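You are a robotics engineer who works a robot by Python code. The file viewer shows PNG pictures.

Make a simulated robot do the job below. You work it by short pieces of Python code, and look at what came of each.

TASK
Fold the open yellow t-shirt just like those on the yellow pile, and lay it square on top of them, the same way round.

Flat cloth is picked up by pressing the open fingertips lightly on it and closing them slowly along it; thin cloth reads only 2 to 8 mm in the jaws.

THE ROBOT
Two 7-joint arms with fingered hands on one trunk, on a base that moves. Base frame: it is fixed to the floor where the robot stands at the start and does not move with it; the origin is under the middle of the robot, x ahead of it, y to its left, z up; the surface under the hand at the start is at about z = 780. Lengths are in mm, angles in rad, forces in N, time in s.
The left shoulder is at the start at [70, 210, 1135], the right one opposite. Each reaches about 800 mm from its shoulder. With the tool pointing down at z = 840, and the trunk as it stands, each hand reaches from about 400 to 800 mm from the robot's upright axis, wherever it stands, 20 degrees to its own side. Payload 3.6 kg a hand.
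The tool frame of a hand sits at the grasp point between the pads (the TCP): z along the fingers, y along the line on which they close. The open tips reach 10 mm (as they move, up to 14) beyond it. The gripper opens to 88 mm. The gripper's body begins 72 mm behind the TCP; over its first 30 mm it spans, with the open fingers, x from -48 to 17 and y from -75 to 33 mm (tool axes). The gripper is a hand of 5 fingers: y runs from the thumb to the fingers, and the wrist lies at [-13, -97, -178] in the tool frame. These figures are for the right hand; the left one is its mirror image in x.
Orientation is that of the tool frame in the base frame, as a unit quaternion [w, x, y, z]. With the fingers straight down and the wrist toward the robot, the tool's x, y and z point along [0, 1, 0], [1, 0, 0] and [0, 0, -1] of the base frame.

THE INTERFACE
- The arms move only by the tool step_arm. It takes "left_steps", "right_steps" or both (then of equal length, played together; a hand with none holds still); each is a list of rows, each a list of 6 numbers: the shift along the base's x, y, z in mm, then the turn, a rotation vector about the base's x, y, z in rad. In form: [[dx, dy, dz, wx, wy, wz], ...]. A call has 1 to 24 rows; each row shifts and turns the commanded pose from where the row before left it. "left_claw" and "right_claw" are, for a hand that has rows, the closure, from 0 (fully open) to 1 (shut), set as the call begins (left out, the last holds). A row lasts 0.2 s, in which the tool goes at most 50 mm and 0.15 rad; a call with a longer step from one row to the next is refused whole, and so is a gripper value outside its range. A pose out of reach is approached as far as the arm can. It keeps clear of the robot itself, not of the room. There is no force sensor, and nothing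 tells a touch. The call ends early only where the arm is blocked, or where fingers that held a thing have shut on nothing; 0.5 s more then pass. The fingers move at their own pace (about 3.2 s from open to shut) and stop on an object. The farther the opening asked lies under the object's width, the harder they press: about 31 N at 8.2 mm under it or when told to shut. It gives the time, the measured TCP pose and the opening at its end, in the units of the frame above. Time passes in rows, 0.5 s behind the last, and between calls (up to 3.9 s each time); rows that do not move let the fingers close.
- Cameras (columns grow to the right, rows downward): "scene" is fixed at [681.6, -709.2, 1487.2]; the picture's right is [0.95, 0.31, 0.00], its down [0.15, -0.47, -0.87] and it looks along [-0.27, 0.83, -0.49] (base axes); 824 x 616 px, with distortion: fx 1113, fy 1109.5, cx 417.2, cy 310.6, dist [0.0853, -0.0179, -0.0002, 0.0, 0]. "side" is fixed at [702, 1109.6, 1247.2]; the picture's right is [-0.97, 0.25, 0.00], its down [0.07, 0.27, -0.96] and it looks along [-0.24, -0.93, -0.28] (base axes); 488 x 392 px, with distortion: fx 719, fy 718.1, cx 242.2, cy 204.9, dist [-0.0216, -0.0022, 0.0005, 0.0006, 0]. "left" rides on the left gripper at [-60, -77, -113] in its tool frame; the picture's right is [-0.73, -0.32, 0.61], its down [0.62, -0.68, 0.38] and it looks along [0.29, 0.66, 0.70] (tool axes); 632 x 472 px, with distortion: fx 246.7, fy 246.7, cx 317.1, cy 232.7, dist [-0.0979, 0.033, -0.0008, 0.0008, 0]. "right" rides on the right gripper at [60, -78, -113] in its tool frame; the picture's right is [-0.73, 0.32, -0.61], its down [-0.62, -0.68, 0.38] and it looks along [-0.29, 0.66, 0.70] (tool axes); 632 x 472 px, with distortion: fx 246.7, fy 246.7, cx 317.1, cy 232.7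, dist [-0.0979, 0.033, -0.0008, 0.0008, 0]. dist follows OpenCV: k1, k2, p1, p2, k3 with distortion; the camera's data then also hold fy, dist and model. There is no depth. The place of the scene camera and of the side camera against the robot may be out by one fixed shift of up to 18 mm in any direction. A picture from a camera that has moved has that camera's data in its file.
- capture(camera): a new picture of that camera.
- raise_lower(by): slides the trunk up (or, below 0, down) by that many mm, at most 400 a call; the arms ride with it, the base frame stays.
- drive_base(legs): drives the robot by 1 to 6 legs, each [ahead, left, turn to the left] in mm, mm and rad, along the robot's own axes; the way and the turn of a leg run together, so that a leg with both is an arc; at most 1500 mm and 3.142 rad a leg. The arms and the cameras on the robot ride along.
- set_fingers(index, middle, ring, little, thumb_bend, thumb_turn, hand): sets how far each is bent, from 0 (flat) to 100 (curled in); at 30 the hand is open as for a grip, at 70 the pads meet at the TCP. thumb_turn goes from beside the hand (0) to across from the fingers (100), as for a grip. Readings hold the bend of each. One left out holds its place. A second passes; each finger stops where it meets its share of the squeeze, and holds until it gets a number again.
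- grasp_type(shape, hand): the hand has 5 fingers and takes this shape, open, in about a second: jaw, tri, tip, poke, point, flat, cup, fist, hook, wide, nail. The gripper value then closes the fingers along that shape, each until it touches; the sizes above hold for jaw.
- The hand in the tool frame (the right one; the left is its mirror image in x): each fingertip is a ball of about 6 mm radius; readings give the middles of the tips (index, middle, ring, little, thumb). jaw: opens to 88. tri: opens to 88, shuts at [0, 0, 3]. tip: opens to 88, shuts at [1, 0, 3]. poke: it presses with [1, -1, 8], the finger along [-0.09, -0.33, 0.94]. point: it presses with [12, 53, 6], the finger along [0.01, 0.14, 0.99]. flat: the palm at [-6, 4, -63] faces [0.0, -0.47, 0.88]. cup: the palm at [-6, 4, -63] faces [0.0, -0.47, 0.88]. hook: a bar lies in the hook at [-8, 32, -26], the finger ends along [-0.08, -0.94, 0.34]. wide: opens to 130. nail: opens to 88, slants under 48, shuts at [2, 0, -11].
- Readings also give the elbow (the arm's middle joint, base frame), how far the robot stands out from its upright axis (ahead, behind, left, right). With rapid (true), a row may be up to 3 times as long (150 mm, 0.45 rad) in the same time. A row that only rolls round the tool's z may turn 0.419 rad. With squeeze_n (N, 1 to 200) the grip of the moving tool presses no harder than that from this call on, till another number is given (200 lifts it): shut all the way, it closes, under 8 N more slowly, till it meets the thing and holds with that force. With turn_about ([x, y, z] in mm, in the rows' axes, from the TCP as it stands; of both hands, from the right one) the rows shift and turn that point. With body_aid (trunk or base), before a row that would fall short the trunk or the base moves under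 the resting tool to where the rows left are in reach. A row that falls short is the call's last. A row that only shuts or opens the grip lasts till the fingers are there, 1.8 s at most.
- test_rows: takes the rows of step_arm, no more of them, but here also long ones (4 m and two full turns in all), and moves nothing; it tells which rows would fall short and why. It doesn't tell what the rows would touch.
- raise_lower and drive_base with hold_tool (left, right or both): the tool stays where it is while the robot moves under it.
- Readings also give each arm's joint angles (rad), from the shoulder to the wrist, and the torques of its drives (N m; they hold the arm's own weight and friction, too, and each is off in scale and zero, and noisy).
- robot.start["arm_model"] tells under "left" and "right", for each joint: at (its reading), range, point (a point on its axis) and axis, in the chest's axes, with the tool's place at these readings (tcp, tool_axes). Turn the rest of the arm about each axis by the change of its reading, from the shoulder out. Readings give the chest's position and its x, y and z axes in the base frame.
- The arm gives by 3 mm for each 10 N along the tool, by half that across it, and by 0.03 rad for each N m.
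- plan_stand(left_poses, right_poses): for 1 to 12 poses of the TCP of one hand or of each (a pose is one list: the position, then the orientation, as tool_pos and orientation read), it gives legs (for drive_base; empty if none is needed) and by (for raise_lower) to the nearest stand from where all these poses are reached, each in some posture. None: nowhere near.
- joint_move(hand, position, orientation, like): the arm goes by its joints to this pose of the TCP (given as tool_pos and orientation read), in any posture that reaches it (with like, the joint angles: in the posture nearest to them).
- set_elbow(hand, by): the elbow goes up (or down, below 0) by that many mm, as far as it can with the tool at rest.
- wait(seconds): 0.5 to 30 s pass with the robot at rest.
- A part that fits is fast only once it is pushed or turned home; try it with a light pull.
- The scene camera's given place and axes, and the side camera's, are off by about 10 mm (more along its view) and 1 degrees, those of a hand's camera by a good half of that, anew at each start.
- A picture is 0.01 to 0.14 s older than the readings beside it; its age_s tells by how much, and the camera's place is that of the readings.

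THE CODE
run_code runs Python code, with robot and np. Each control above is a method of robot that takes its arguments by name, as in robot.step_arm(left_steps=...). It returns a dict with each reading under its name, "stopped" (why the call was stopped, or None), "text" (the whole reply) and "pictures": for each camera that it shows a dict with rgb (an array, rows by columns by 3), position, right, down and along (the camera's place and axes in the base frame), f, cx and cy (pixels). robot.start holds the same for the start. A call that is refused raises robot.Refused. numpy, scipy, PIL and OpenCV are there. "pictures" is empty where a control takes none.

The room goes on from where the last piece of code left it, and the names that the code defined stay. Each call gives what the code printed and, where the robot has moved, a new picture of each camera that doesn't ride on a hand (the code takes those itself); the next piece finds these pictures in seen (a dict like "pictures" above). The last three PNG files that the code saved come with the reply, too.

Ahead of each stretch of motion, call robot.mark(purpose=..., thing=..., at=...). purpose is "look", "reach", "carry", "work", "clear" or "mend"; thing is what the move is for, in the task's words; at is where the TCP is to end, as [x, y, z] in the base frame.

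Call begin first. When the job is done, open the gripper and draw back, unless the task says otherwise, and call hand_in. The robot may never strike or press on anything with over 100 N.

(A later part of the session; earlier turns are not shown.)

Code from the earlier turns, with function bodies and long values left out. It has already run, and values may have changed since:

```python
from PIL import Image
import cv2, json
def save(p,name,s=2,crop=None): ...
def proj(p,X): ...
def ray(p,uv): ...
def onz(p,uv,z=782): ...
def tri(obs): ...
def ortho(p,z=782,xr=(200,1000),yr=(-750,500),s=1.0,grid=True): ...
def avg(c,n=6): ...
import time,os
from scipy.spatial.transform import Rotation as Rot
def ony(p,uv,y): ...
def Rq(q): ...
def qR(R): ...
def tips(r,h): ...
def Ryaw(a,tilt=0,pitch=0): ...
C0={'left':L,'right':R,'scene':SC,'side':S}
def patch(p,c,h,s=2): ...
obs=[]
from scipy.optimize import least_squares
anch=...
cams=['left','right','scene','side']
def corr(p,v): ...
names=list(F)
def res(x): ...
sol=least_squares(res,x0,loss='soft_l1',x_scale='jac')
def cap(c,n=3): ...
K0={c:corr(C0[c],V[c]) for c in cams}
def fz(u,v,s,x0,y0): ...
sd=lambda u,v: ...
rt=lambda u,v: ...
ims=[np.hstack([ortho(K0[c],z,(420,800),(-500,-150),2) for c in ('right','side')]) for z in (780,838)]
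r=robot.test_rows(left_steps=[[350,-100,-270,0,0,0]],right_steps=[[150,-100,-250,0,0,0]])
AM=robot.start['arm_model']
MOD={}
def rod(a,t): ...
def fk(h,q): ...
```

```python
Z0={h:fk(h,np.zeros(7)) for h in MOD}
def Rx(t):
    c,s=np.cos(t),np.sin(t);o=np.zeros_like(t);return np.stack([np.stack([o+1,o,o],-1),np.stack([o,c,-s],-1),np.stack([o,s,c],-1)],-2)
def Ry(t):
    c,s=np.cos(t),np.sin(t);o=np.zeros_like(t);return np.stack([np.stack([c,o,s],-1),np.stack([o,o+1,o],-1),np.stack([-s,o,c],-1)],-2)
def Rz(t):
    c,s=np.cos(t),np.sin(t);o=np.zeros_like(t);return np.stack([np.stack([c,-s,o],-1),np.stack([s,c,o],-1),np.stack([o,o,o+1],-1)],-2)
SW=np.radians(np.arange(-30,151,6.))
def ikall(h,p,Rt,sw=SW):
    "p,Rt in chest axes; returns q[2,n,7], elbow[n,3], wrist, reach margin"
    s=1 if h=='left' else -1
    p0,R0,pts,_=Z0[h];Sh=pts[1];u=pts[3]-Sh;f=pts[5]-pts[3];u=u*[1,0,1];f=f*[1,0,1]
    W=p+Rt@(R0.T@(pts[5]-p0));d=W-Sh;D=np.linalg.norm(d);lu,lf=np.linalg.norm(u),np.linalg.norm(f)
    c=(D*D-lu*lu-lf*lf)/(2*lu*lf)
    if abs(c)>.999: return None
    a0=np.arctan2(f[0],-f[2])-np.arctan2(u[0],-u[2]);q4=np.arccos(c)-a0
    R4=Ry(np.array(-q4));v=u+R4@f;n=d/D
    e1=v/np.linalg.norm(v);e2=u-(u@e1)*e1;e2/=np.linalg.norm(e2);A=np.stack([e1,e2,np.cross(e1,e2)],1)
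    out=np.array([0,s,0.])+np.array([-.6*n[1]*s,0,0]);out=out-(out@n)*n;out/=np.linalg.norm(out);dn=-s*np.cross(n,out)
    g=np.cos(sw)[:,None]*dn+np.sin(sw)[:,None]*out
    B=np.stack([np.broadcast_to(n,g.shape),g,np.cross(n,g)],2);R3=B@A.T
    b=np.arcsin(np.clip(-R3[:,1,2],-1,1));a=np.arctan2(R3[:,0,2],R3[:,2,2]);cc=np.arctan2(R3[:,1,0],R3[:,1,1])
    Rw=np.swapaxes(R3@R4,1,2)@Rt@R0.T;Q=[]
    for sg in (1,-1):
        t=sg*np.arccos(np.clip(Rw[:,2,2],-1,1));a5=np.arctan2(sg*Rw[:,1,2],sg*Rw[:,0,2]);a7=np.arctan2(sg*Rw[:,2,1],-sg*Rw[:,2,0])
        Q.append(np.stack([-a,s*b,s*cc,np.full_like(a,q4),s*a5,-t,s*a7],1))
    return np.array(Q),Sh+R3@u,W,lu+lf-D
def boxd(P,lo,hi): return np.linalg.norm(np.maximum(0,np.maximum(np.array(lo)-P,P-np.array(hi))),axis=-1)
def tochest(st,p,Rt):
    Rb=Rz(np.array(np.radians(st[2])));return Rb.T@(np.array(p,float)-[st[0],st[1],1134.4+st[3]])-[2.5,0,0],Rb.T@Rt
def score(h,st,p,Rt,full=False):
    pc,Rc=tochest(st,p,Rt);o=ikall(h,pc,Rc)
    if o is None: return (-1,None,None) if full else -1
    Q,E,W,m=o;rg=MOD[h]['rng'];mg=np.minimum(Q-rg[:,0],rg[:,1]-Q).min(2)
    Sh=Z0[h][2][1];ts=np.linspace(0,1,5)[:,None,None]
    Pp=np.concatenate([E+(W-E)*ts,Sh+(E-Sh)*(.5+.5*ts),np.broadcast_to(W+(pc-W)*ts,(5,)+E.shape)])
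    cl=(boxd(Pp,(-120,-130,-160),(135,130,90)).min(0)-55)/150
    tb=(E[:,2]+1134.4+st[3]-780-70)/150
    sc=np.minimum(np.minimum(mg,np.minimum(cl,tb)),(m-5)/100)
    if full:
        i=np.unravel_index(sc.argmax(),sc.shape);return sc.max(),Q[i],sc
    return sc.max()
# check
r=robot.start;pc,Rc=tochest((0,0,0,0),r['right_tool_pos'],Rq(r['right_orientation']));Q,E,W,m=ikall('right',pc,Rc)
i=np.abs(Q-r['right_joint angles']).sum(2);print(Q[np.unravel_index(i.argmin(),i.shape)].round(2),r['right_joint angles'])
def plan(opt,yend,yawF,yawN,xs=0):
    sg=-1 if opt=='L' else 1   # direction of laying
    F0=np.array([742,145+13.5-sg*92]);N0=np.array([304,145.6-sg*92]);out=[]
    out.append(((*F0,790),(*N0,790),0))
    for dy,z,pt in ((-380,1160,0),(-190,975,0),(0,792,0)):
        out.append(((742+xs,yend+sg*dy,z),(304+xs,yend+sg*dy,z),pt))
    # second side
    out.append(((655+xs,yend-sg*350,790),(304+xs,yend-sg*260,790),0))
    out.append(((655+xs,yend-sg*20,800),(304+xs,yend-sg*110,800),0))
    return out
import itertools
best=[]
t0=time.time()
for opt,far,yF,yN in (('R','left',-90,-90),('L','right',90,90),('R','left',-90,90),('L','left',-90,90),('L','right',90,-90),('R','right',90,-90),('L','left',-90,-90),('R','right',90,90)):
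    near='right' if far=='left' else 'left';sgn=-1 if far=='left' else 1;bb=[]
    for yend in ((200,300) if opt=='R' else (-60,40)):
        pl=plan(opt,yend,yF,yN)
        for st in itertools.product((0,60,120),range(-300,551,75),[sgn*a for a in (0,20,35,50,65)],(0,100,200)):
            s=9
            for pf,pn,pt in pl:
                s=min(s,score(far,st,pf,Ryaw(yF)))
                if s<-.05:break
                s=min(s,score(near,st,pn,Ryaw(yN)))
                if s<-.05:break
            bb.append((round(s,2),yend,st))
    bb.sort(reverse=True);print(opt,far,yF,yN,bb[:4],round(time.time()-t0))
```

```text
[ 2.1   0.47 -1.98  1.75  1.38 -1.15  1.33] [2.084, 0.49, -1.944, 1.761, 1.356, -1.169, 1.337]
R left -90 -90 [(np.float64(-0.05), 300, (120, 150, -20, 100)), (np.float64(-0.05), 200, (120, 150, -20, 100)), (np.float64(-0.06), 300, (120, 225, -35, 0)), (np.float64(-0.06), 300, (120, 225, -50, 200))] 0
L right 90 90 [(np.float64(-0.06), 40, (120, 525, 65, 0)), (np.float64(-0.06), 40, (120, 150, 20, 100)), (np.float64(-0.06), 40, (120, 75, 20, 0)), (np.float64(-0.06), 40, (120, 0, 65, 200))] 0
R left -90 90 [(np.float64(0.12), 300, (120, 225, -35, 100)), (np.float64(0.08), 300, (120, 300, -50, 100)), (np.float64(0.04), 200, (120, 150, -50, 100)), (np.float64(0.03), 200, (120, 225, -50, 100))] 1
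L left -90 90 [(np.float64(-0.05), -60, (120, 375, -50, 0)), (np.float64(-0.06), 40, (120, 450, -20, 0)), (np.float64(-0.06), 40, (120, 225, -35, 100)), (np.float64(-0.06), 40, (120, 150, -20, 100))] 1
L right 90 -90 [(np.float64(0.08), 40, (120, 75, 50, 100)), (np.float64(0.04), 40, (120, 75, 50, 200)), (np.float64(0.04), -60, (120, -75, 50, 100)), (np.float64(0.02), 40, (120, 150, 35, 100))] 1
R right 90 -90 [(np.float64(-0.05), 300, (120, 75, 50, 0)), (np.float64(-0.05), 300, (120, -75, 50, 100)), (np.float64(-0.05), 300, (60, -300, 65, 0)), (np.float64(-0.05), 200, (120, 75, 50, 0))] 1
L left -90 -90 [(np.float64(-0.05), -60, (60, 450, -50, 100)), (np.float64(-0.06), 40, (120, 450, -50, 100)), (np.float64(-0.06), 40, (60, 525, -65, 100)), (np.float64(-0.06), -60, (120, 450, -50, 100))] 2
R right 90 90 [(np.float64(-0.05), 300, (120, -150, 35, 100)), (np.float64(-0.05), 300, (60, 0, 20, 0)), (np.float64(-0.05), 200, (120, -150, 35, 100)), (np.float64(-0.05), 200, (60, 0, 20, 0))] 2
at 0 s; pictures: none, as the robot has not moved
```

```python
def Rh(h,yaw,tilt=0,pitch=0):
    "tilt>0 lowers the index side (wrist toward the index side), pitch>0 lowers the wrist (fingers point more forward)"
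    s=1 if h=='right' else -1
    return Ryaw(yaw,-s*tilt,-pitch)
for h,y in (('right',90),('left',-90)):
    w=np.array([-13 if h=='right' else 13,-97,-178]);print(h,(Rh(h,y)@w).round(),(Rh(h,y,20)@w).round(),(Rh(h,y,0,20)@w).round())
def bestori(h,st,p,yaws,tilts,pitches):
    b=(-9,)
    for o in itertools.product(yaws,tilts,pitches):
        s=score(h,st,p,Rh(h,*o))
        if s>b[0]: b=(round(float(s),2),o)
    return b
t0=time.time()
for opt,far,yF,yN in (('R','left',-90,90),('L','left',-90,90),('L','right',90,-90),('R','right',90,-90),('R','left',-90,-90),('L','right',90,90)):
    near='right' if far=='left' else 'left';sgn=-1 if far=='left' else 1;bb=[]
    for yend in ((200,300) if opt=='R' else (-60,40)):
        pl=plan(opt,yend,yF,yN)
        for st in itertools.product((60,130),range(-150,451,75),[sgn*a for a in (0,15,30,45)],(0,100,200)):
            s=9;det=[]
            for k,(pf,pn,pt) in enumerate(pl):
                pit=(0,) if k in(0,4) else (0,25) if k in (3,5) else (0,25,45)
                a=bestori(far,st,pf,(yF,yF*75/90),(0,20),pit);s=min(s,a[0])
                if s<0:break
                b=bestori(near,st,pn,(yN,yN*75/90),(-15,0,20),pit);s=min(s,b[0])
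                if s<0:break
                det.append((a,b))
            bb.append((round(s,2),yend,st,det))
    bb.sort(key=lambda a:-a[0]);print(opt,far,yF,yN,[b[:3] for b in bb[:6]],round(time.time()-t0));print('   ',bb[0][3])
```

```text
right [ 13. -97. 178.] [-49. -97. 172.] [  13. -152.  134.]
left [ 13.  97. 178.] [-49.  97. 172.] [ 13. 152. 134.]
R left -90 90 [(0.4, 200, (130, 150, -45, 100)), (0.39, 300, (130, 300, -45, 100)), (0.38, 300, (60, 225, -30, 0)), (0.36, 300, (130, 225, -45, 100)), (0.34, 200, (130, 150, -45, 200)), (0.34, 300, (60, 300, -45, 100))] 4
    [((1.05, (-75.0, 0, 0)), (0.52, (75.0, 0, 0))), ((0.97, (-90, 20, 45)), (0.4, (75.0, 20, 25))), ((0.9, (-90, 0, 25)), (0.5, (90, 0, 45))), ((1.05, (-75.0, 0, 0)), (0.43, (75.0, 20, 25))), ((0.75, (-75.0, 0, 0)), (0.62, (90, 0, 0))), ((0.83, (-75.0, 0, 25)), (0.59, (90, 20, 25)))]
L left -90 90 [(0.19, -60, (60, 75, -15, 0)), (0.17, -60, (60, 150, -30, 0)), (0.17, 40, (60, 225, -30, 100)), (0.16, -60, (60, 225, -45, 0)), (0.16, -60, (60, 225, -45, 100)), (0.16, 40, (60, 300, -30, 0))] 7
    [((0.73, (-75.0, 20, 0)), (0.21, (75.0, -15, 0))), ((0.25, (-75.0, 20, 25)), (0.27, (90, -15, 45))), ((0.84, (-75.0, 20, 25)), (0.19, (75.0, -15, 0))), ((0.31, (-75.0, 20, 25)), (0.48, (90, -15, 25))), ((0.87, (-75.0, 20, 0)), (0.31, (75.0, -15, 0))), ((0.75, (-75.0, 20, 25)), (0.44, (90, -15, 25)))]
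L right 90 -90 [(0.39, -60, (130, 0, 45, 100)), (0.35, -60, (130, -75, 45, 100)), (0.35, 40, (130, 75, 45, 200)), (0.34, 40, (130, 75, 45, 100)), (0.31, 40, (60, 75, 45, 0)), (0.3, 40, (130, 0, 45, 100))] 11
    [((0.81, (75.0, 20, 0)), (0.62, (-75.0, 0, 0))), ((1.0, (90, 0, 45)), (0.39, (-75.0, 20, 25))), ((0.88, (90, 0, 25)), (0.47, (-90, 0, 45))), ((1.04, (75.0, 0, 0)), (0.4, (-75.0, 20, 25))), ((0.78, (75.0, 0, 0)), (0.62, (-90, 0, 0))), ((0.82, (75.0, 0, 25)), (0.56, (-75.0, 0, 25)))]
R right 90 -90 [(0.22, 300, (60, 150, 15, 0)), (0.21, 300, (60, 75, 30, 0)), (0.18, 200, (60, 75, 15, 0)), (0.16, 200, (60, -75, 45, 100)), (0.16, 200, (60, 0, 30, 0)), (0.15, 200, (60, -75, 45, 0))] 14
    [((0.79, (75.0, 20, 0)), (0.37, (-75.0, -15, 0))), ((0.3, (75.0, 20, 25)), (0.29, (-90, -15, 45))), ((0.87, (75.0, 20, 25)), (0.22, (-90, -15, 0))), ((0.26, (75.0, 20, 25)), (0.5, (-90, -15, 25))), ((0.85, (75.0, 20, 0)), (0.34, (-75.0, -15, 0))), ((0.73, (75.0, 20, 25)), (0.43, (-90, -15, 25)))]
R left -90 -90 [(0.03, 300, (130, 375, -45, 100)), (-0.01, 200, (130, 225, -15, 0)), (-0.01, 200, (130, 300, -45, 100)), (-0.01, 300, (60, 225, -30, 100)), (-0.01, 300, (60, 300, -30, 0)), (-0.01, 300, (130, 225, -30, 100))] 15
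    [((0.5, (-75.0, 20, 0)), (0.23, (-75.0, -15, 0))), ((0.76, (-75.0, 20, 45)), (0.14, (-75.0, -15, 0))), ((1.0, (-90, 20, 45)), (0.13, (-90, 0, 0))), ((1.04, (-75.0, 0, 0)), (0.03, (-75.0, -15, 0))), ((0.18, (-90, 20, 0)), (0.23, (-75.0, -15, 0))), ((0.94, (-90, 0, 25)), (0.13, (-75.0, -15, 0)))]
L right 90 90 [(-0.01, -60, (60, 0, 30, 0)), (-0.01, -60, (130, -75, 45, 0)), (-0.01, -60, (130, 225, 45, 200)), (-0.01, 40, (130, 0, 45, 100)), (-0.01, 40, (130, 225, 45, 200)), (-0.02, 40, (60, 75, 45, 100))] 17
    [((0.24, (75.0, 20, 0)), (0.11, (90, 0, 0))), ((0.52, (75.0, 20, 45)), (0.0, (75.0, -15, 0)))]
at 0 s; pictures: none, as the robot has not moved
```

```python
def ps(x,y,yaw=0,z=790):
    Rb=Rz(np.array(np.radians(yaw)));a=np.array([x,y,z])+Rb@[0,300,0];b=np.array([x,y,z])+Rb@[0,-300,0]
    r=robot.plan_stand(left_poses=[list(map(float,a))+qR(Ryaw(yaw))],right_poses=[list(map(float,b))+qR(Ryaw(yaw))])
    return r['legs'],r['by']
for x in (780,850,930):
    for y in (-500,-400,-300,200,300,400,500,600):
        print(x,y,ps(x,y))
for x,y in ((750,-200),(750,-100),(750,0),(800,-100),(700,100)):
    print('turned',x,y,ps(x,y,-40))
print(onz(K0['scene'],[[391,293]],780),onz(K0['side'],[[264,188],[11,200]],780))
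```

```text
780 -500 ([[225.0, -225.0, 0.0]], -100.0)
780 -400 ([[225.0, -225.0, 0.0]], -100.0)
780 -300 ([[225.0, -225.0, 0.0]], 0.0)
780 200 ([[225.0, 75.0, 0.0]], 0.0)
780 300 ([[225.0, 150.0, 0.0]], -100.0)
780 400 ([[225.0, 150.0, 0.0], [0.0, 0.0, -0.262]], -100.0)
780 500 (None, None)
780 600 (None, None)
850 -500 (None, None)
850 -400 ([[225.0, -225.0, 0.0]], -100.0)
850 -300 ([[225.0, -225.0, 0.0]], -100.0)
850 200 ([[225.0, 150.0, 0.0]], -100.0)
850 300 ([[225.0, 150.0, 0.0]], -100.0)
850 400 ([[225.0, 150.0, 0.0], [0.0, 0.0, -0.262]], -100.0)
850 500 (None, None)
850 600 (None, None)
930 -500 (None, None)
930 -400 (None, None)
930 -300 ([[225.0, -225.0, 0.0]], -100.0)
930 200 ([[225.0, 150.0, 0.0]], -100.0)
930 300 (None, None)
930 400 (None, None)
930 500 (None, None)
930 600 (None, None)
turned 750 -200 ([[150.0, 0.0, 0.0], [0.0, 0.0, -0.524]], -100.0)
turned 750 -100 ([[225.0, 150.0, 0.0], [0.0, 0.0, -0.262]], -100.0)
turned 750 0 ([[225.0, 150.0, 0.0], [0.0, 0.0, -0.262]], -100.0)
turned 800 -100 (None, None)
turned 700 100 ([[150.0, 225.0, 0.0], [0.0, 0.0, -0.524]], -100.0)
[[235.47968381 546.40510853 780.        ]] [[ 199.79433818 -588.90595453  780.        ]
 [ 819.96354227 -624.2092015   780.        ]]
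at 0 s; pictures: scene, side
```

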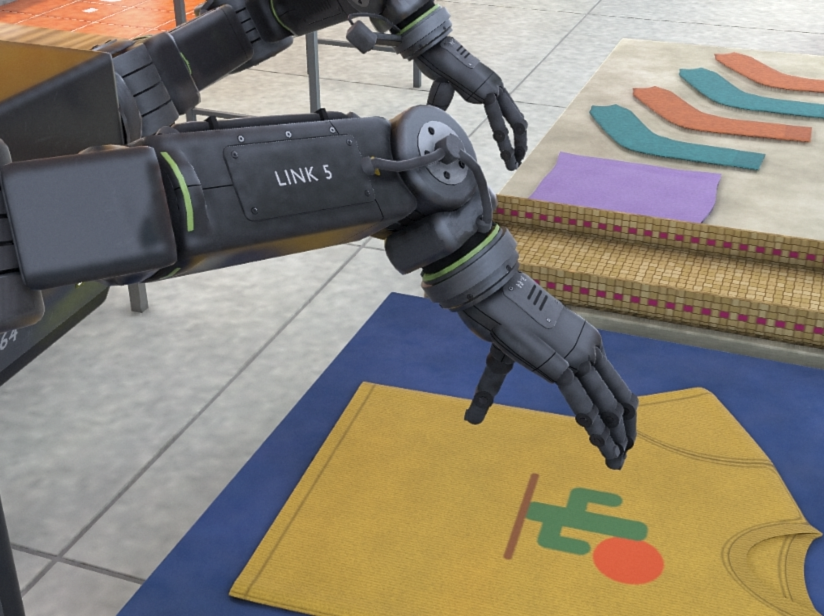

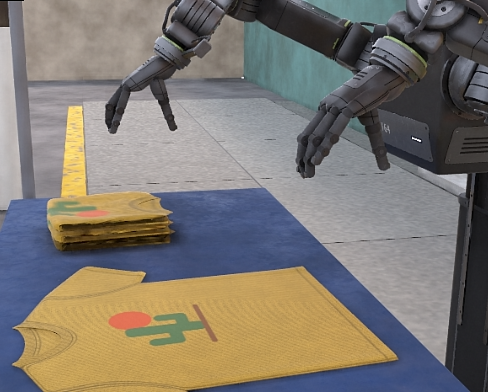

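```python
def keyposes(yend,xs=0):
    F=[((740,65,794),(-80,5,0)),((740+xs,yend-380,1170),(-80,5,35)),((740+xs,yend-190,980),(-80,5,30)),((740+xs,yend,795),(-80,5,20)),
       ((665+xs,yend-350,794),(-80,5,0)),((665+xs,yend-185,940),(-80,5,15)),((665+xs,yend-20,805),(-80,5,25))]
    N=[((305,52,794),(78,0,0)),((305+xs,yend-380,1170),(78,0,30)),((305+xs,yend-190,980),(78,0,20)),((305+xs,yend,795),(78,0,0)),
       ((305+xs,yend-260,794),(78,0,0)),((305+xs,yend-185,860),(78,0,0)),((305+xs,yend-110,800),(78,0,0))]
    return F,N
bb=[]
for yend in (180,220,260):
    F_,N_=keyposes(yend)
    for st in itertools.product((40,70,100,130),(120,160,200,240),(-25,-32,-40,-48),(0,50,100,150)):
        a=[score('left',st,p,Rh('left',*o)) for p,o in F_];b=[score('right',st,p,Rh('right',*o)) for p,o in N_]
        bb.append((round(min(a+b),2),yend,st,np.round(a,2),np.round(b,2)))
bb.sort(key=lambda a:-a[0])
for b in bb[:14]: print(*b)
st=bb[0][2];F_,N_=keyposes(bb[0][1])
for h,LL in (('left',F_),('right',N_)):
    for p,o in LL:
        s,q,sc=score(h,st,p,Rh(h,*o),True);ok=np.degrees(SW[sc.max(0)>0.02]);print(h,p,round(s,2),q.round(2),ok.min().round(),ok.max().round())
```

```text
0.18 180 (130, 120, -40, 150) [0.81 0.91 0.86 0.55 0.47 0.6  0.9 ] [0.49 0.27 0.23 0.18 0.68 0.42 0.45]
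0.18 220 (130, 160, -40, 150) [0.74 0.91 0.86 0.55 0.47 0.6  0.9 ] [0.58 0.27 0.23 0.18 0.68 0.42 0.45]
0.18 260 (130, 200, -40, 150) [0.63 0.91 0.86 0.55 0.47 0.6  0.9 ] [0.64 0.27 0.23 0.18 0.68 0.42 0.45]
0.16 180 (70, 120, -32, 50) [0.61 0.41 0.95 0.53 0.29 0.78 0.92] [0.44 0.2  0.16 0.23 0.46 0.28 0.44]
0.16 220 (40, 120, -32, 0) [0.51 0.24 0.82 0.4  0.45 0.8  0.78] [0.43 0.26 0.22 0.16 0.43 0.32 0.43]
0.16 220 (70, 160, -32, 50) [0.52 0.41 0.95 0.53 0.29 0.78 0.92] [0.43 0.2  0.16 0.23 0.46 0.28 0.44]
0.16 260 (40, 160, -32, 0) [0.42 0.24 0.82 0.4  0.45 0.8  0.78] [0.42 0.26 0.22 0.16 0.43 0.32 0.43]
0.16 260 (70, 200, -32, 50) [0.41 0.41 0.95 0.53 0.29 0.78 0.92] [0.43 0.2  0.16 0.23 0.46 0.28 0.44]
0.15 180 (130, 160, -40, 150) [0.74 0.83 0.9  0.61 0.24 0.65 1.  ] [0.58 0.15 0.28 0.28 0.71 0.44 0.54]
0.15 220 (130, 200, -40, 150) [0.63 0.83 0.9  0.61 0.24 0.65 1.  ] [0.64 0.15 0.28 0.28 0.71 0.44 0.54]
0.15 260 (130, 240, -40, 150) [0.5  0.83 0.9  0.61 0.24 0.65 1.  ] [0.67 0.15 0.28 0.28 0.71 0.44 0.54]
0.14 180 (70, 120, -40, 50) [0.82 0.68 0.98 0.64 0.56 0.67 0.9 ] [0.46 0.17 0.28 0.14 0.57 0.39 0.43]
0.14 220 (70, 160, -40, 50) [0.74 0.68 0.98 0.64 0.56 0.67 0.9 ] [0.53 0.17 0.28 0.14 0.57 0.39 0.43]
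0.14 260 (70, 200, -40, 50) [0.64 0.68 0.98 0.64 0.56 0.67 0.9 ] [0.53 0.17 0.28 0.14 0.57 0.39 0.43]
left (740, 65, 794) 0.81 [ 0.4   0.92 -0.81  1.28  1.47 -0.57 -0.81] -30.0 132.0
left (740, -200, 1170) 0.91 [ 1.52  0.87 -1.56  1.53  1.56 -0.28 -0.12] -12.0 132.0
left (740, -10, 980) 0.86 [ 0.24  1.03 -0.43  1.65  1.85 -0.47 -1.01] -6.0 120.0
left (740, 180, 795) 0.55 [-0.1   0.81 -0.05  1.1   2.09 -0.86 -1.79] -6.0 138.0
left (665, -170, 794) 0.47 [ 0.66  0.36 -0.91  1.03  0.83 -0.68 -0.29] -12.0 138.0
left (665, -5, 940) 0.6 [ 0.04  0.86 -0.25  1.92  1.09 -0.77 -0.41] 6.0 114.0
left (665, 160, 805) 0.9 [-0.21  1.16 -0.59  1.44  0.04  0.51  0.67] -12.0 126.0
right (305, 52, 794) 0.49 [ 0.53  0.41 -1.62  1.87  0.89 -0.91 -0.65] 30.0 144.0
right (305, -200, 1170) 0.27 [ 2.1   1.07 -2.25  2.02 -0.18  1.14  1.43] 72.0 114.0
right (305, -10, 980) 0.23 [ 0.46  0.68 -1.06  2.28  1.47 -1.12 -0.87] 48.0 138.0
right (305, 180, 795) 0.18 [ 0.28  0.1  -1.59  1.72  0.59 -1.04 -0.53] 18.0 144.0
right (305, -80, 794) 0.68 [ 0.88  0.64 -1.83  1.83  1.37 -0.68 -0.99] 42.0 132.0
right (305, -5, 860) 0.42 [ 0.78  0.57 -1.67  2.09  1.07 -0.91 -0.59] 48.0 144.0
right (305, 70, 800) 0.45 [ 0.53  0.37 -1.64  1.88  0.84 -0.92 -0.58] 30.0 144.0
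at 0 s; pictures: none, as the robot has not moved
```

```python
state=dict(robot.start)
def upd(r):
    global state
    state=r
    if r.get('stopped'): print('STOPPED',r['stopped'])
    return r
def show(r=None):
    r=r or state
    for h in ('left','right'):
        print(h,r[h+'_tool_pos'],r[h+'_orientation'],'w',r[h+'_width'],'q',r[h+'_joint angles'],'elbow',r[h+'_elbow'])
    print('t',r['t'],'base',r['robot x, y, heading'],'chest',r['chest position'])
def leg(x,y,th):
    x0,y0,h0=state['robot x, y, heading'];d=Rz(np.array(-h0))[:2,:2]@[x-x0,y-y0];a=np.radians(th)-h0
    if abs(a)>1e-3: d=np.linalg.solve(np.array([[np.sin(a),-(1-np.cos(a))],[1-np.cos(a),np.sin(a)]])/a,d)
    return [float(d[0]),float(d[1]),float(a)]
robot.mark(purpose='reach',thing='open yellow t-shirt',at=[740,65,830])
lg=leg(110,170,-38);print(lg)
upd(robot.drive_base(legs=[lg]));show()
if not state['stopped']:
    upd(robot.raise_lower(by=105));show()
L1=cap('left');R1=cap('right');save(L1,'l.png');save(R1,'r.png')
```

```text
[49.2550949412001, 201.43521366560427, -0.6622251157578453]
left [633.5, 206.5, 1063.5] [0.001, 0.902, 0.431, -0.002] w 87.8 q [-1.157, 1.431, 1.616, 2.332, 1.468, -1.414, 0.634] elbow [480.0, 535.0, 1130.0]
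right [506.1, -238.3, 1044.2] [0.0, 0.902, 0.431, -0.001] w 87.8 q [2.084, 0.492, -1.944, 1.763, 1.356, -1.171, 1.335] elbow [152.0, -292.0, 1264.0]
t 2.3 base [109.1, 163.7, -0.677] chest [111.2, 167.1, 1134.4]
left [635.9, 207.2, 1167.1] [0.0, 0.902, 0.431, -0.003] w 87.8 q [-1.15, 1.431, 1.607, 2.33, 1.466, -1.412, 0.63] elbow [480.0, 536.0, 1235.0]
right [508.1, -237.6, 1148.3] [0.0, 0.902, 0.431, -0.002] w 87.8 q [2.084, 0.49, -1.946, 1.763, 1.358, -1.171, 1.337] elbow [152.0, -292.0, 1369.0]
t 4.3 base [109.2, 163.8, -0.677] chest [113.0, 167.5, 1239.4]
at 4 s; pictures: scene, side, l.png, r.png
```

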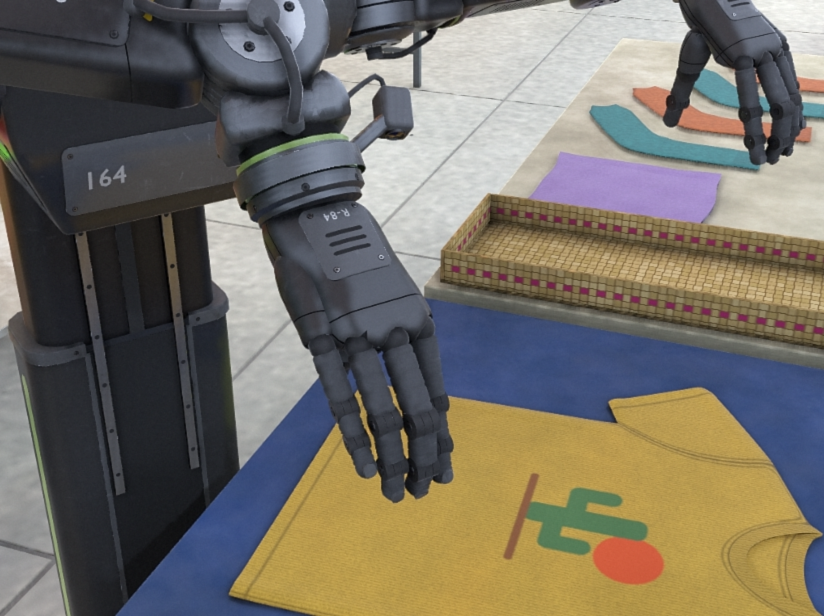

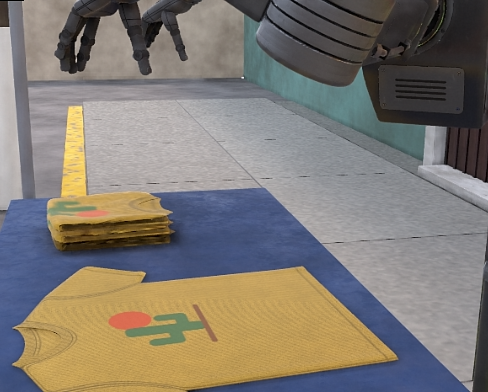

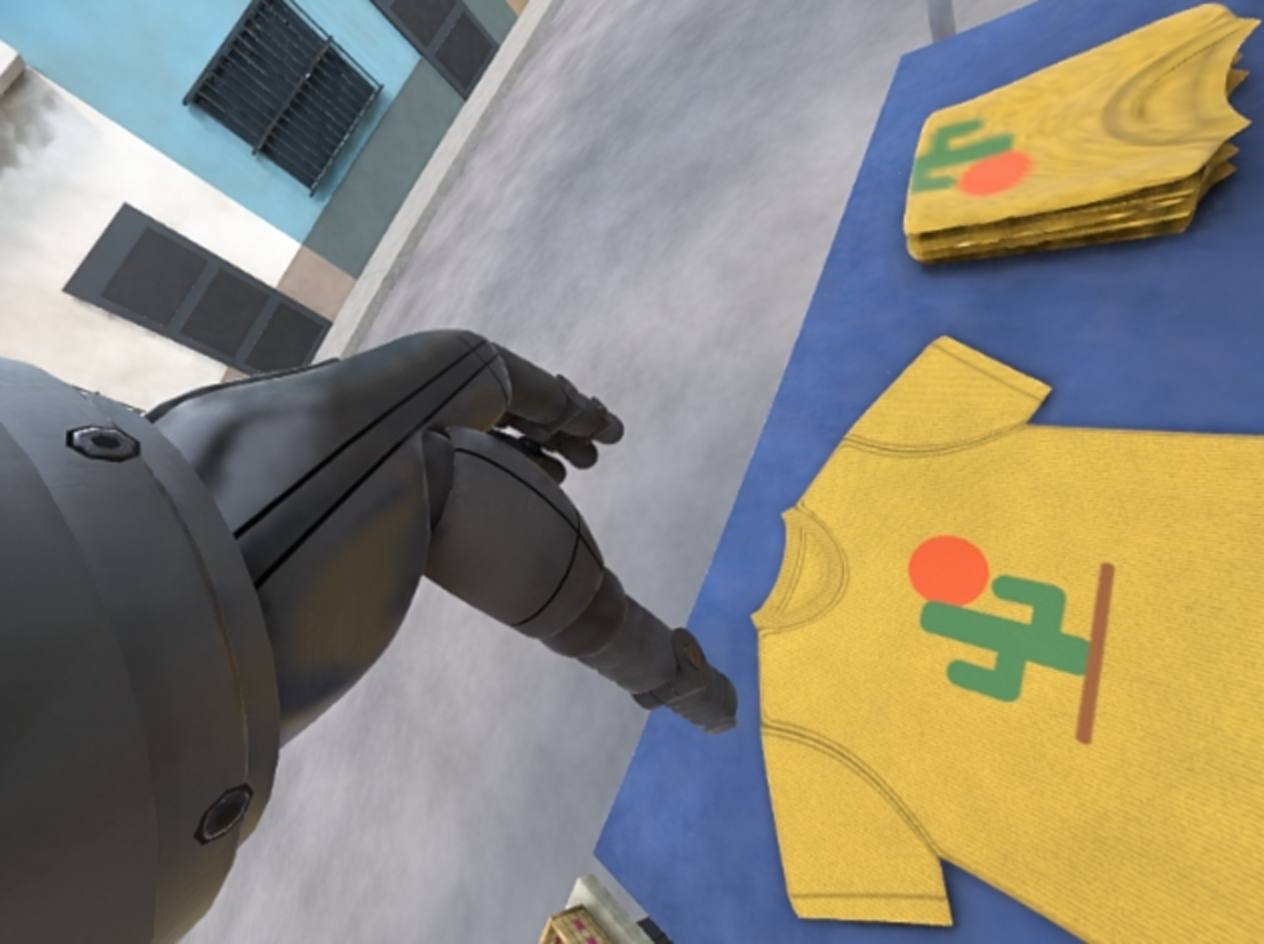

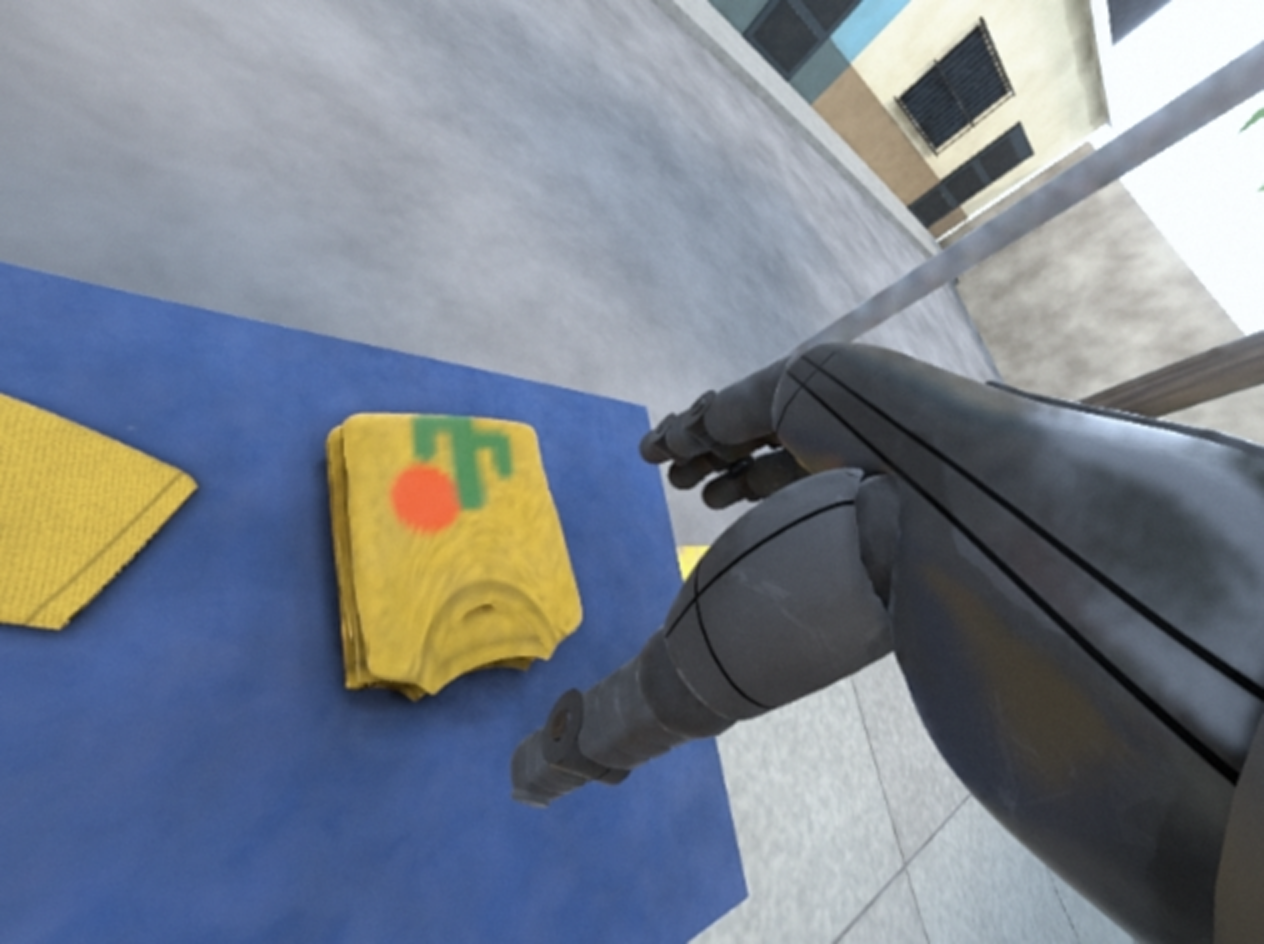

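```python
K1={'left':L1,'right':R1,'scene':cap('scene'),'side':cap('side')}
Image.fromarray(np.hstack([ortho(K1[c],833,(430,780),(-500,-170),2.4) for c in ('left','right')])).save('a.png')
Image.fromarray(np.hstack([ortho(K1[c],780,(430,780),(-500,-170),2.4) for c in ('left','right')])).save('b.png')
FX=dict(zip(names,sol.x[25:].reshape(-1,2)))
obs1=[]
for n,c in FX.items():
    h=34 if n=='sun' else 14
    T,_=patch(K0['left'],c,h)
    for cam in ('left','right'):
        I,ok=patch(K1[cam],c,h+10)
        m=cv2.matchTemplate(I,T,cv2.TM_CCOEFF_NORMED);_,v,_,loc=cv2.minMaxLoc(m)
        X=(c[0]+10-loc[1]/2,c[1]+10-loc[0]/2)
        if v>0.93 and 0<loc[0]<40 and 0<loc[1]<40:
            obs1.append((cam,n,proj(K1[cam],[X[0],X[1],782])));print(n,cam,round(v,2),np.array(X)-c,ok)
s=2;im=cv2.resize(K1['scene']['rgb'],None,fx=s,fy=s,interpolation=cv2.INTER_CUBIC)
for h in ('left','right'):
    for u in proj(K1['scene'],tips(state,h)): cv2.circle(im,tuple(((u+.5)*s-.5).round().astype(int)),3,(255,0,0),-1)
Image.fromarray(im).save('c.png')
```

```text
sun left 1.0 [-1.5 -0.5] True
barL left 0.97 [-1.5  0. ] True
barR left 0.99 [-2.  0.] True
cacTop left 1.0 [-1.  -0.5] True
armL left 1.0 [-1.  -0.5] True
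colL left 1.0 [-0.5 -0.5] True
colR left 1.0 [-0.5 -1. ] True
slLtip left 0.99 [-0.5 -0.5] False
pitL left 1.0 [ 0. -1.] True
shL left 0.99 [0. 0.] True
slRtip left 0.99 [-2.  -0.5] True
slRtip right 0.99 [-0.5  4. ] True
slRlow left 0.99 [-1.5 -1. ] True
slRlow right 0.99 [-0.5  4.5] False
pitR left 1.0 [-1. -1.] True
shR left 1.0 [ 0.  -0.5] True
at 4 s; pictures: a.png, b.png, c.png
```

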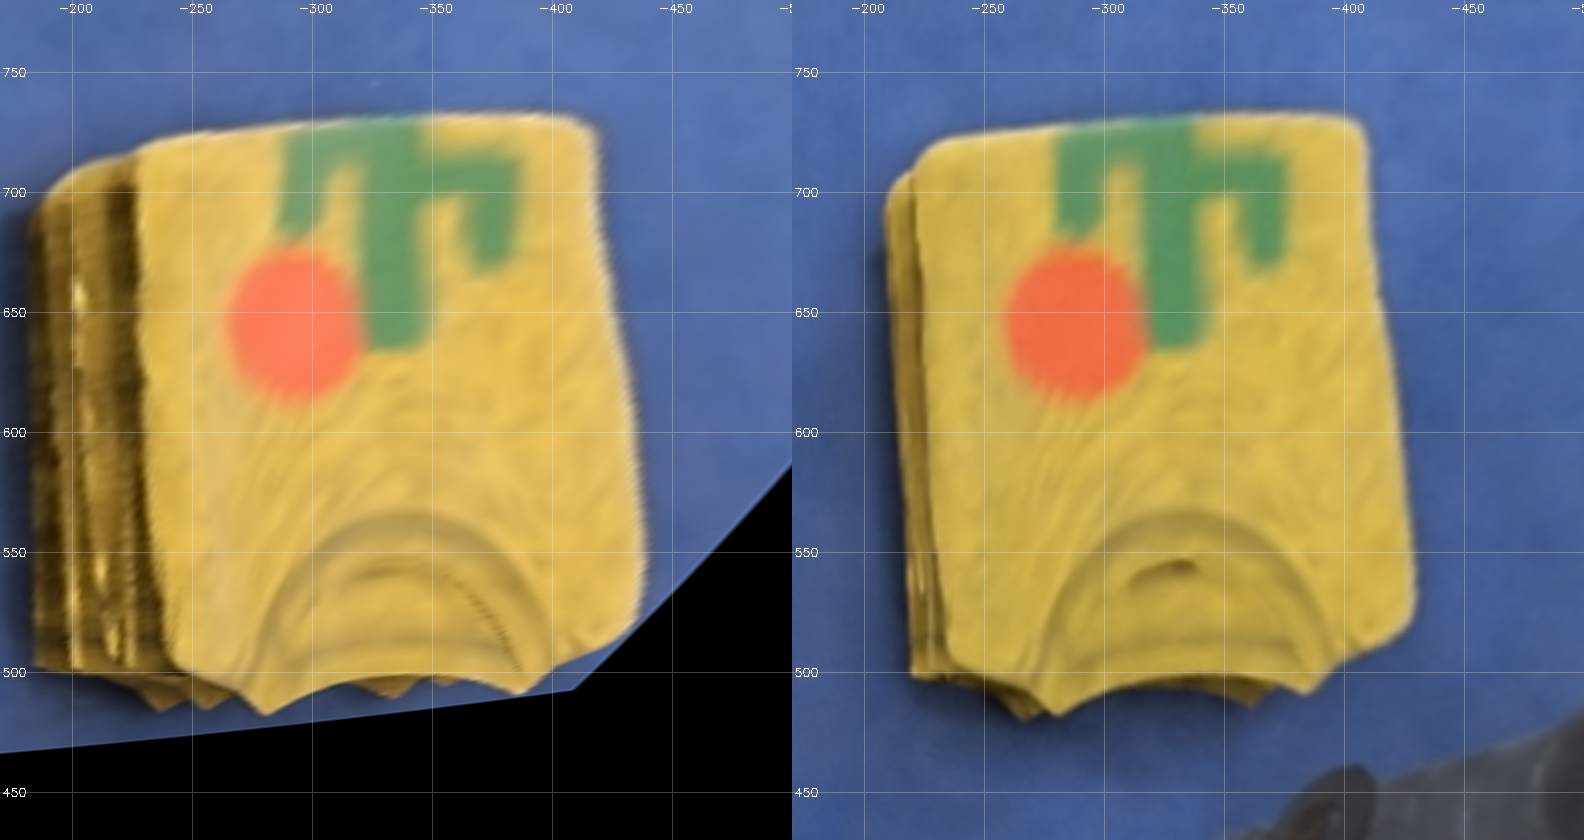

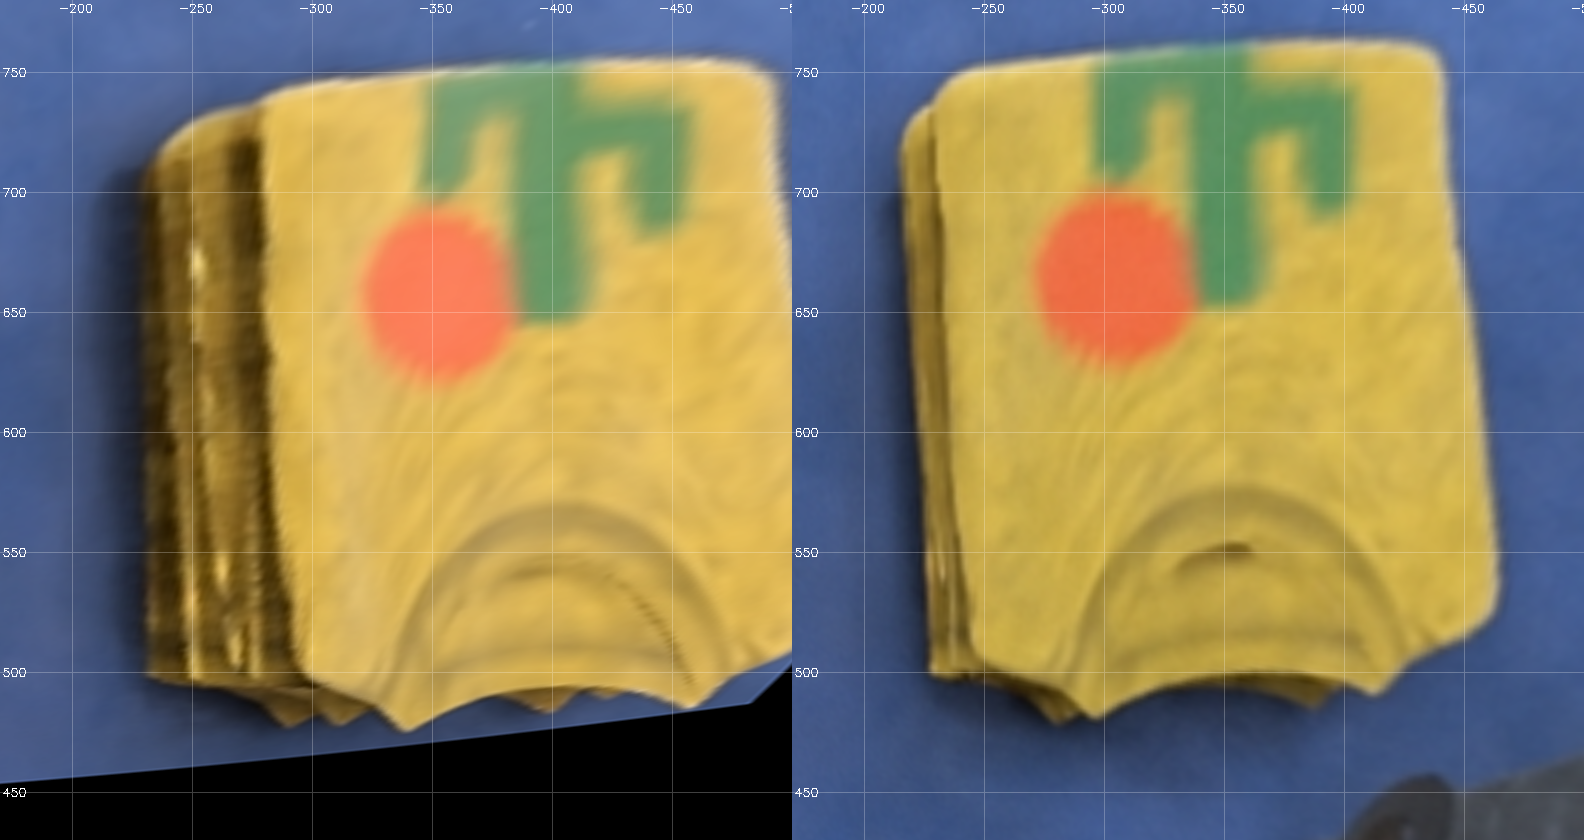

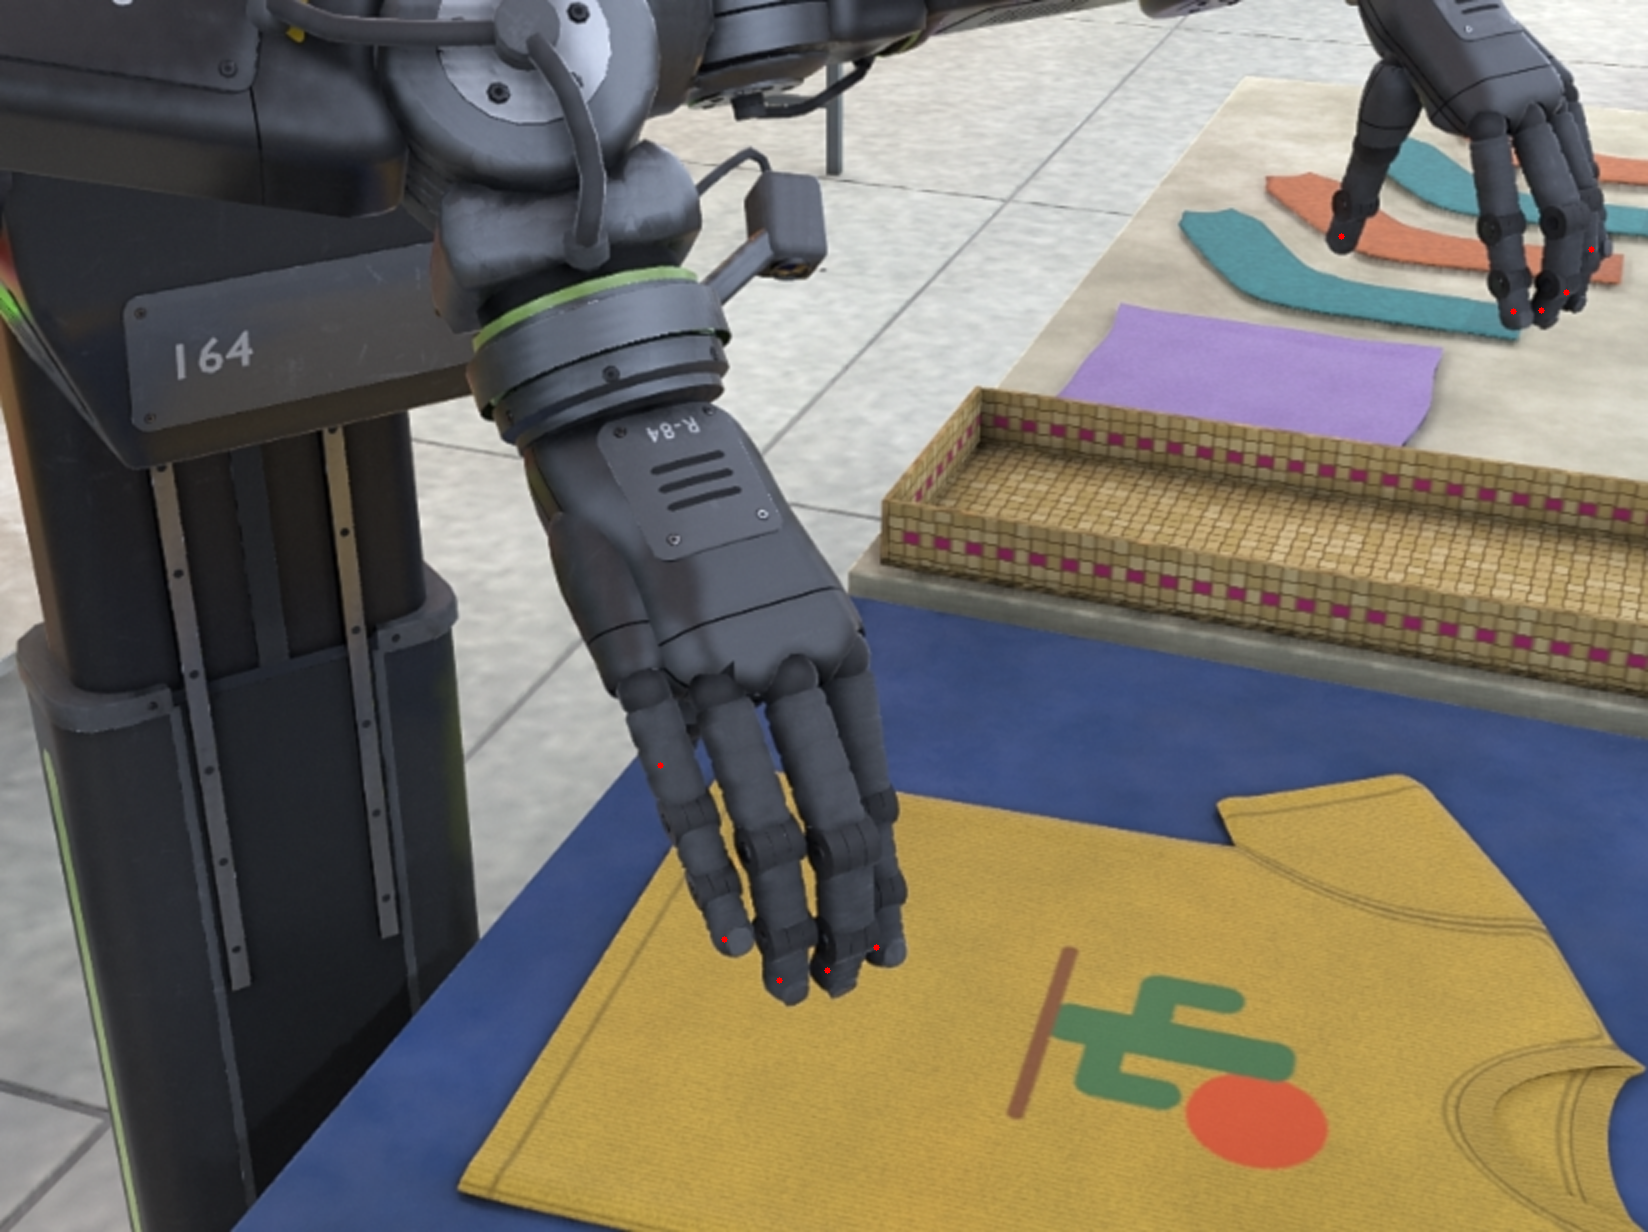

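```python
T1L=tips(state,'left');T1R=tips(state,'right');h2=lambda u,v:fz(u,v,2,0,0)
raw1={c:K1[c]['raw'] for c in K1}
anch+= [(raw1['scene'],'scene',T1R[3],h2(734,940),1.2),(raw1['scene'],'scene',T1R[2],h2(790,987),1.2),(raw1['scene'],'scene',T1R[1],h2(836,977),1.2),(raw1['scene'],'scene',T1R[0],h2(886,949),1.2),
        (raw1['scene'],'scene',T1L[4],h2(1343,238),1.2),(raw1['scene'],'scene',T1L[0],h2(1518,314),1.2)]
OB=[(C0[c],c,n,uv) for c,n,uv in obs]+[(raw1[c],c,n,uv) for c,n,uv in obs1]
def res(x):
    Vv={c:x[6*i:6*i+6] for i,c in enumerate(cams)};z=x[24];XY=x[25:].reshape(-1,2);r=[]
    for c in cams:
        sp,sa=(6,.010) if c in('left','right') else (14,.017)
        r+=list(Vv[c][:3]/sp)+list(Vv[c][3:]/sa)
    r.append((z-783)/6);cache={}
    for p,c,n,uv in OB:
        if id(p) not in cache: cache[id(p)]=corr(p,Vv[c])
        r+=list((proj(cache[id(p)],[*XY[names.index(n)],z])-uv)/(.5 if c!='scene' else .9))
    for p,c,X,uv,s in anch: r+=list((proj(corr(p,Vv[c]),X)-uv)/s)
    return np.array(r)
sol=least_squares(res,sol.x,loss='soft_l1',x_scale='jac')
V={c:sol.x[6*i:6*i+6] for i,c in enumerate(cams)};ZC=sol.x[24];print('z',ZC,np.sqrt(np.mean(sol.fun**2)))
FX=dict(zip(names,sol.x[25:].reshape(-1,2)));print({n:v.round(1).tolist() for n,v in FX.items()})
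K0={c:corr(C0[c],V[c]) for c in cams};K1={c:corr(raw1[c],V[c]) for c in cams}
Image.fromarray(np.hstack([ortho(K0['scene'],ZC,(250,400),(-80,120),4),ortho(K1['left'],ZC,(650,800),(-40,160),4)])).save('a.png')
from scipy.spatial.transform import Slerp
from scipy.interpolate import PchipInterpolator
def pose(h,r=None):
    r=r or state;return np.array(r[h+'_tool_pos']),Rq(r[h+'_orientation'])
def torows(start,poses):
    p,Rr=start;rows=[]
    for q,Rn in poses:
        rows.append([float(v) for v in np.r_[np.array(q)-p,Rot.from_matrix(Rn@Rr.T).as_rotvec()]]);p,Rr=np.array(q,float),Rn
    return rows
def path(start,keys,n,ts=None,ease=True):
    "smooth path through the key poses, n rows"
    Ps=np.array([start[0]]+[k[0] for k in keys],float);Rs=Rot.from_matrix([start[1]]+[k[1] for k in keys])
    if ts is None:
        d=np.maximum(np.linalg.norm(np.diff(Ps,axis=0),axis=1),(Rs[1:]*Rs[:-1].inv()).magnitude()*300)+1e-6;ts=np.cumsum(d)/d.sum()
    ts=np.r_[0,ts];t=np.arange(1,n+1)/n
    if ease:
        w=np.minimum(1,np.minimum(np.arange(n)+1,n-np.arange(n))/3.);t=np.cumsum(w)/w.sum()
    t=np.clip(t,0,ts[-1])
    return list(zip(PchipInterpolator(ts,Ps)(t),Slerp(ts,Rs)(t).as_matrix()))
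def tr(**k):
    r=robot.test_rows(**k);print('\n'.join(l for l in r['text'].split('\n') if 'fingertips at' not in l))
def mx(rows): 
    a=np.array(rows);return np.linalg.norm(a[:,:3],axis=1).max().round(1),np.linalg.norm(a[:,3:],axis=1).max().round(3)
F_,N_=keyposes(220)
kl=[(np.array([740,65,850]),Rh('left',-80,5,0))]+[(np.array(p),Rh('left',*o)) for p,o in F_]
kr=[(np.array([305,52,850]),Rh('right',78,0,0))]+[(np.array(p),Rh('right',*o)) for p,o in N_]
tr(left_steps=torows(pose('left'),kl),right_steps=torows(pose('right'),kr))
```

```text
z 784.4406122234219 0.9743086740514628
{'sun': [616.4, 119.9], 'barL': [507.0, 217.3], 'barR': [511.0, 87.1], 'cacTop': [624.0, 163.3], 'armL': [594.9, 201.8], 'colL': [779.1, 218.4], 'colR': [783.5, 102.2], 'neck': [702.6, 158.3], 'slLtip': [652.5, 434.4], 'slLlow': [557.0, 372.0], 'pitL': [573.3, 336.1], 'shL': [734.5, 310.0], 'slRtip': [667.2, -120.8], 'slRlow': [569.1, -63.8], 'pitR': [582.3, -29.1], 'shR': [740.1, -1.3], 'hemL': [280.2, 327.7]}
left hand would fall short: row 1, 2, 3, 4, 5, 6, 7, 8 (row 1: joint 1 at its end (1 is at the shoulder); short by 52.0 mm and 0.105 rad; another posture of the arm reaches the last pose; with body_aid the robot looks for a place from which the rows are in reach)
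at 4 s; pictures: scene, side, a.png
```

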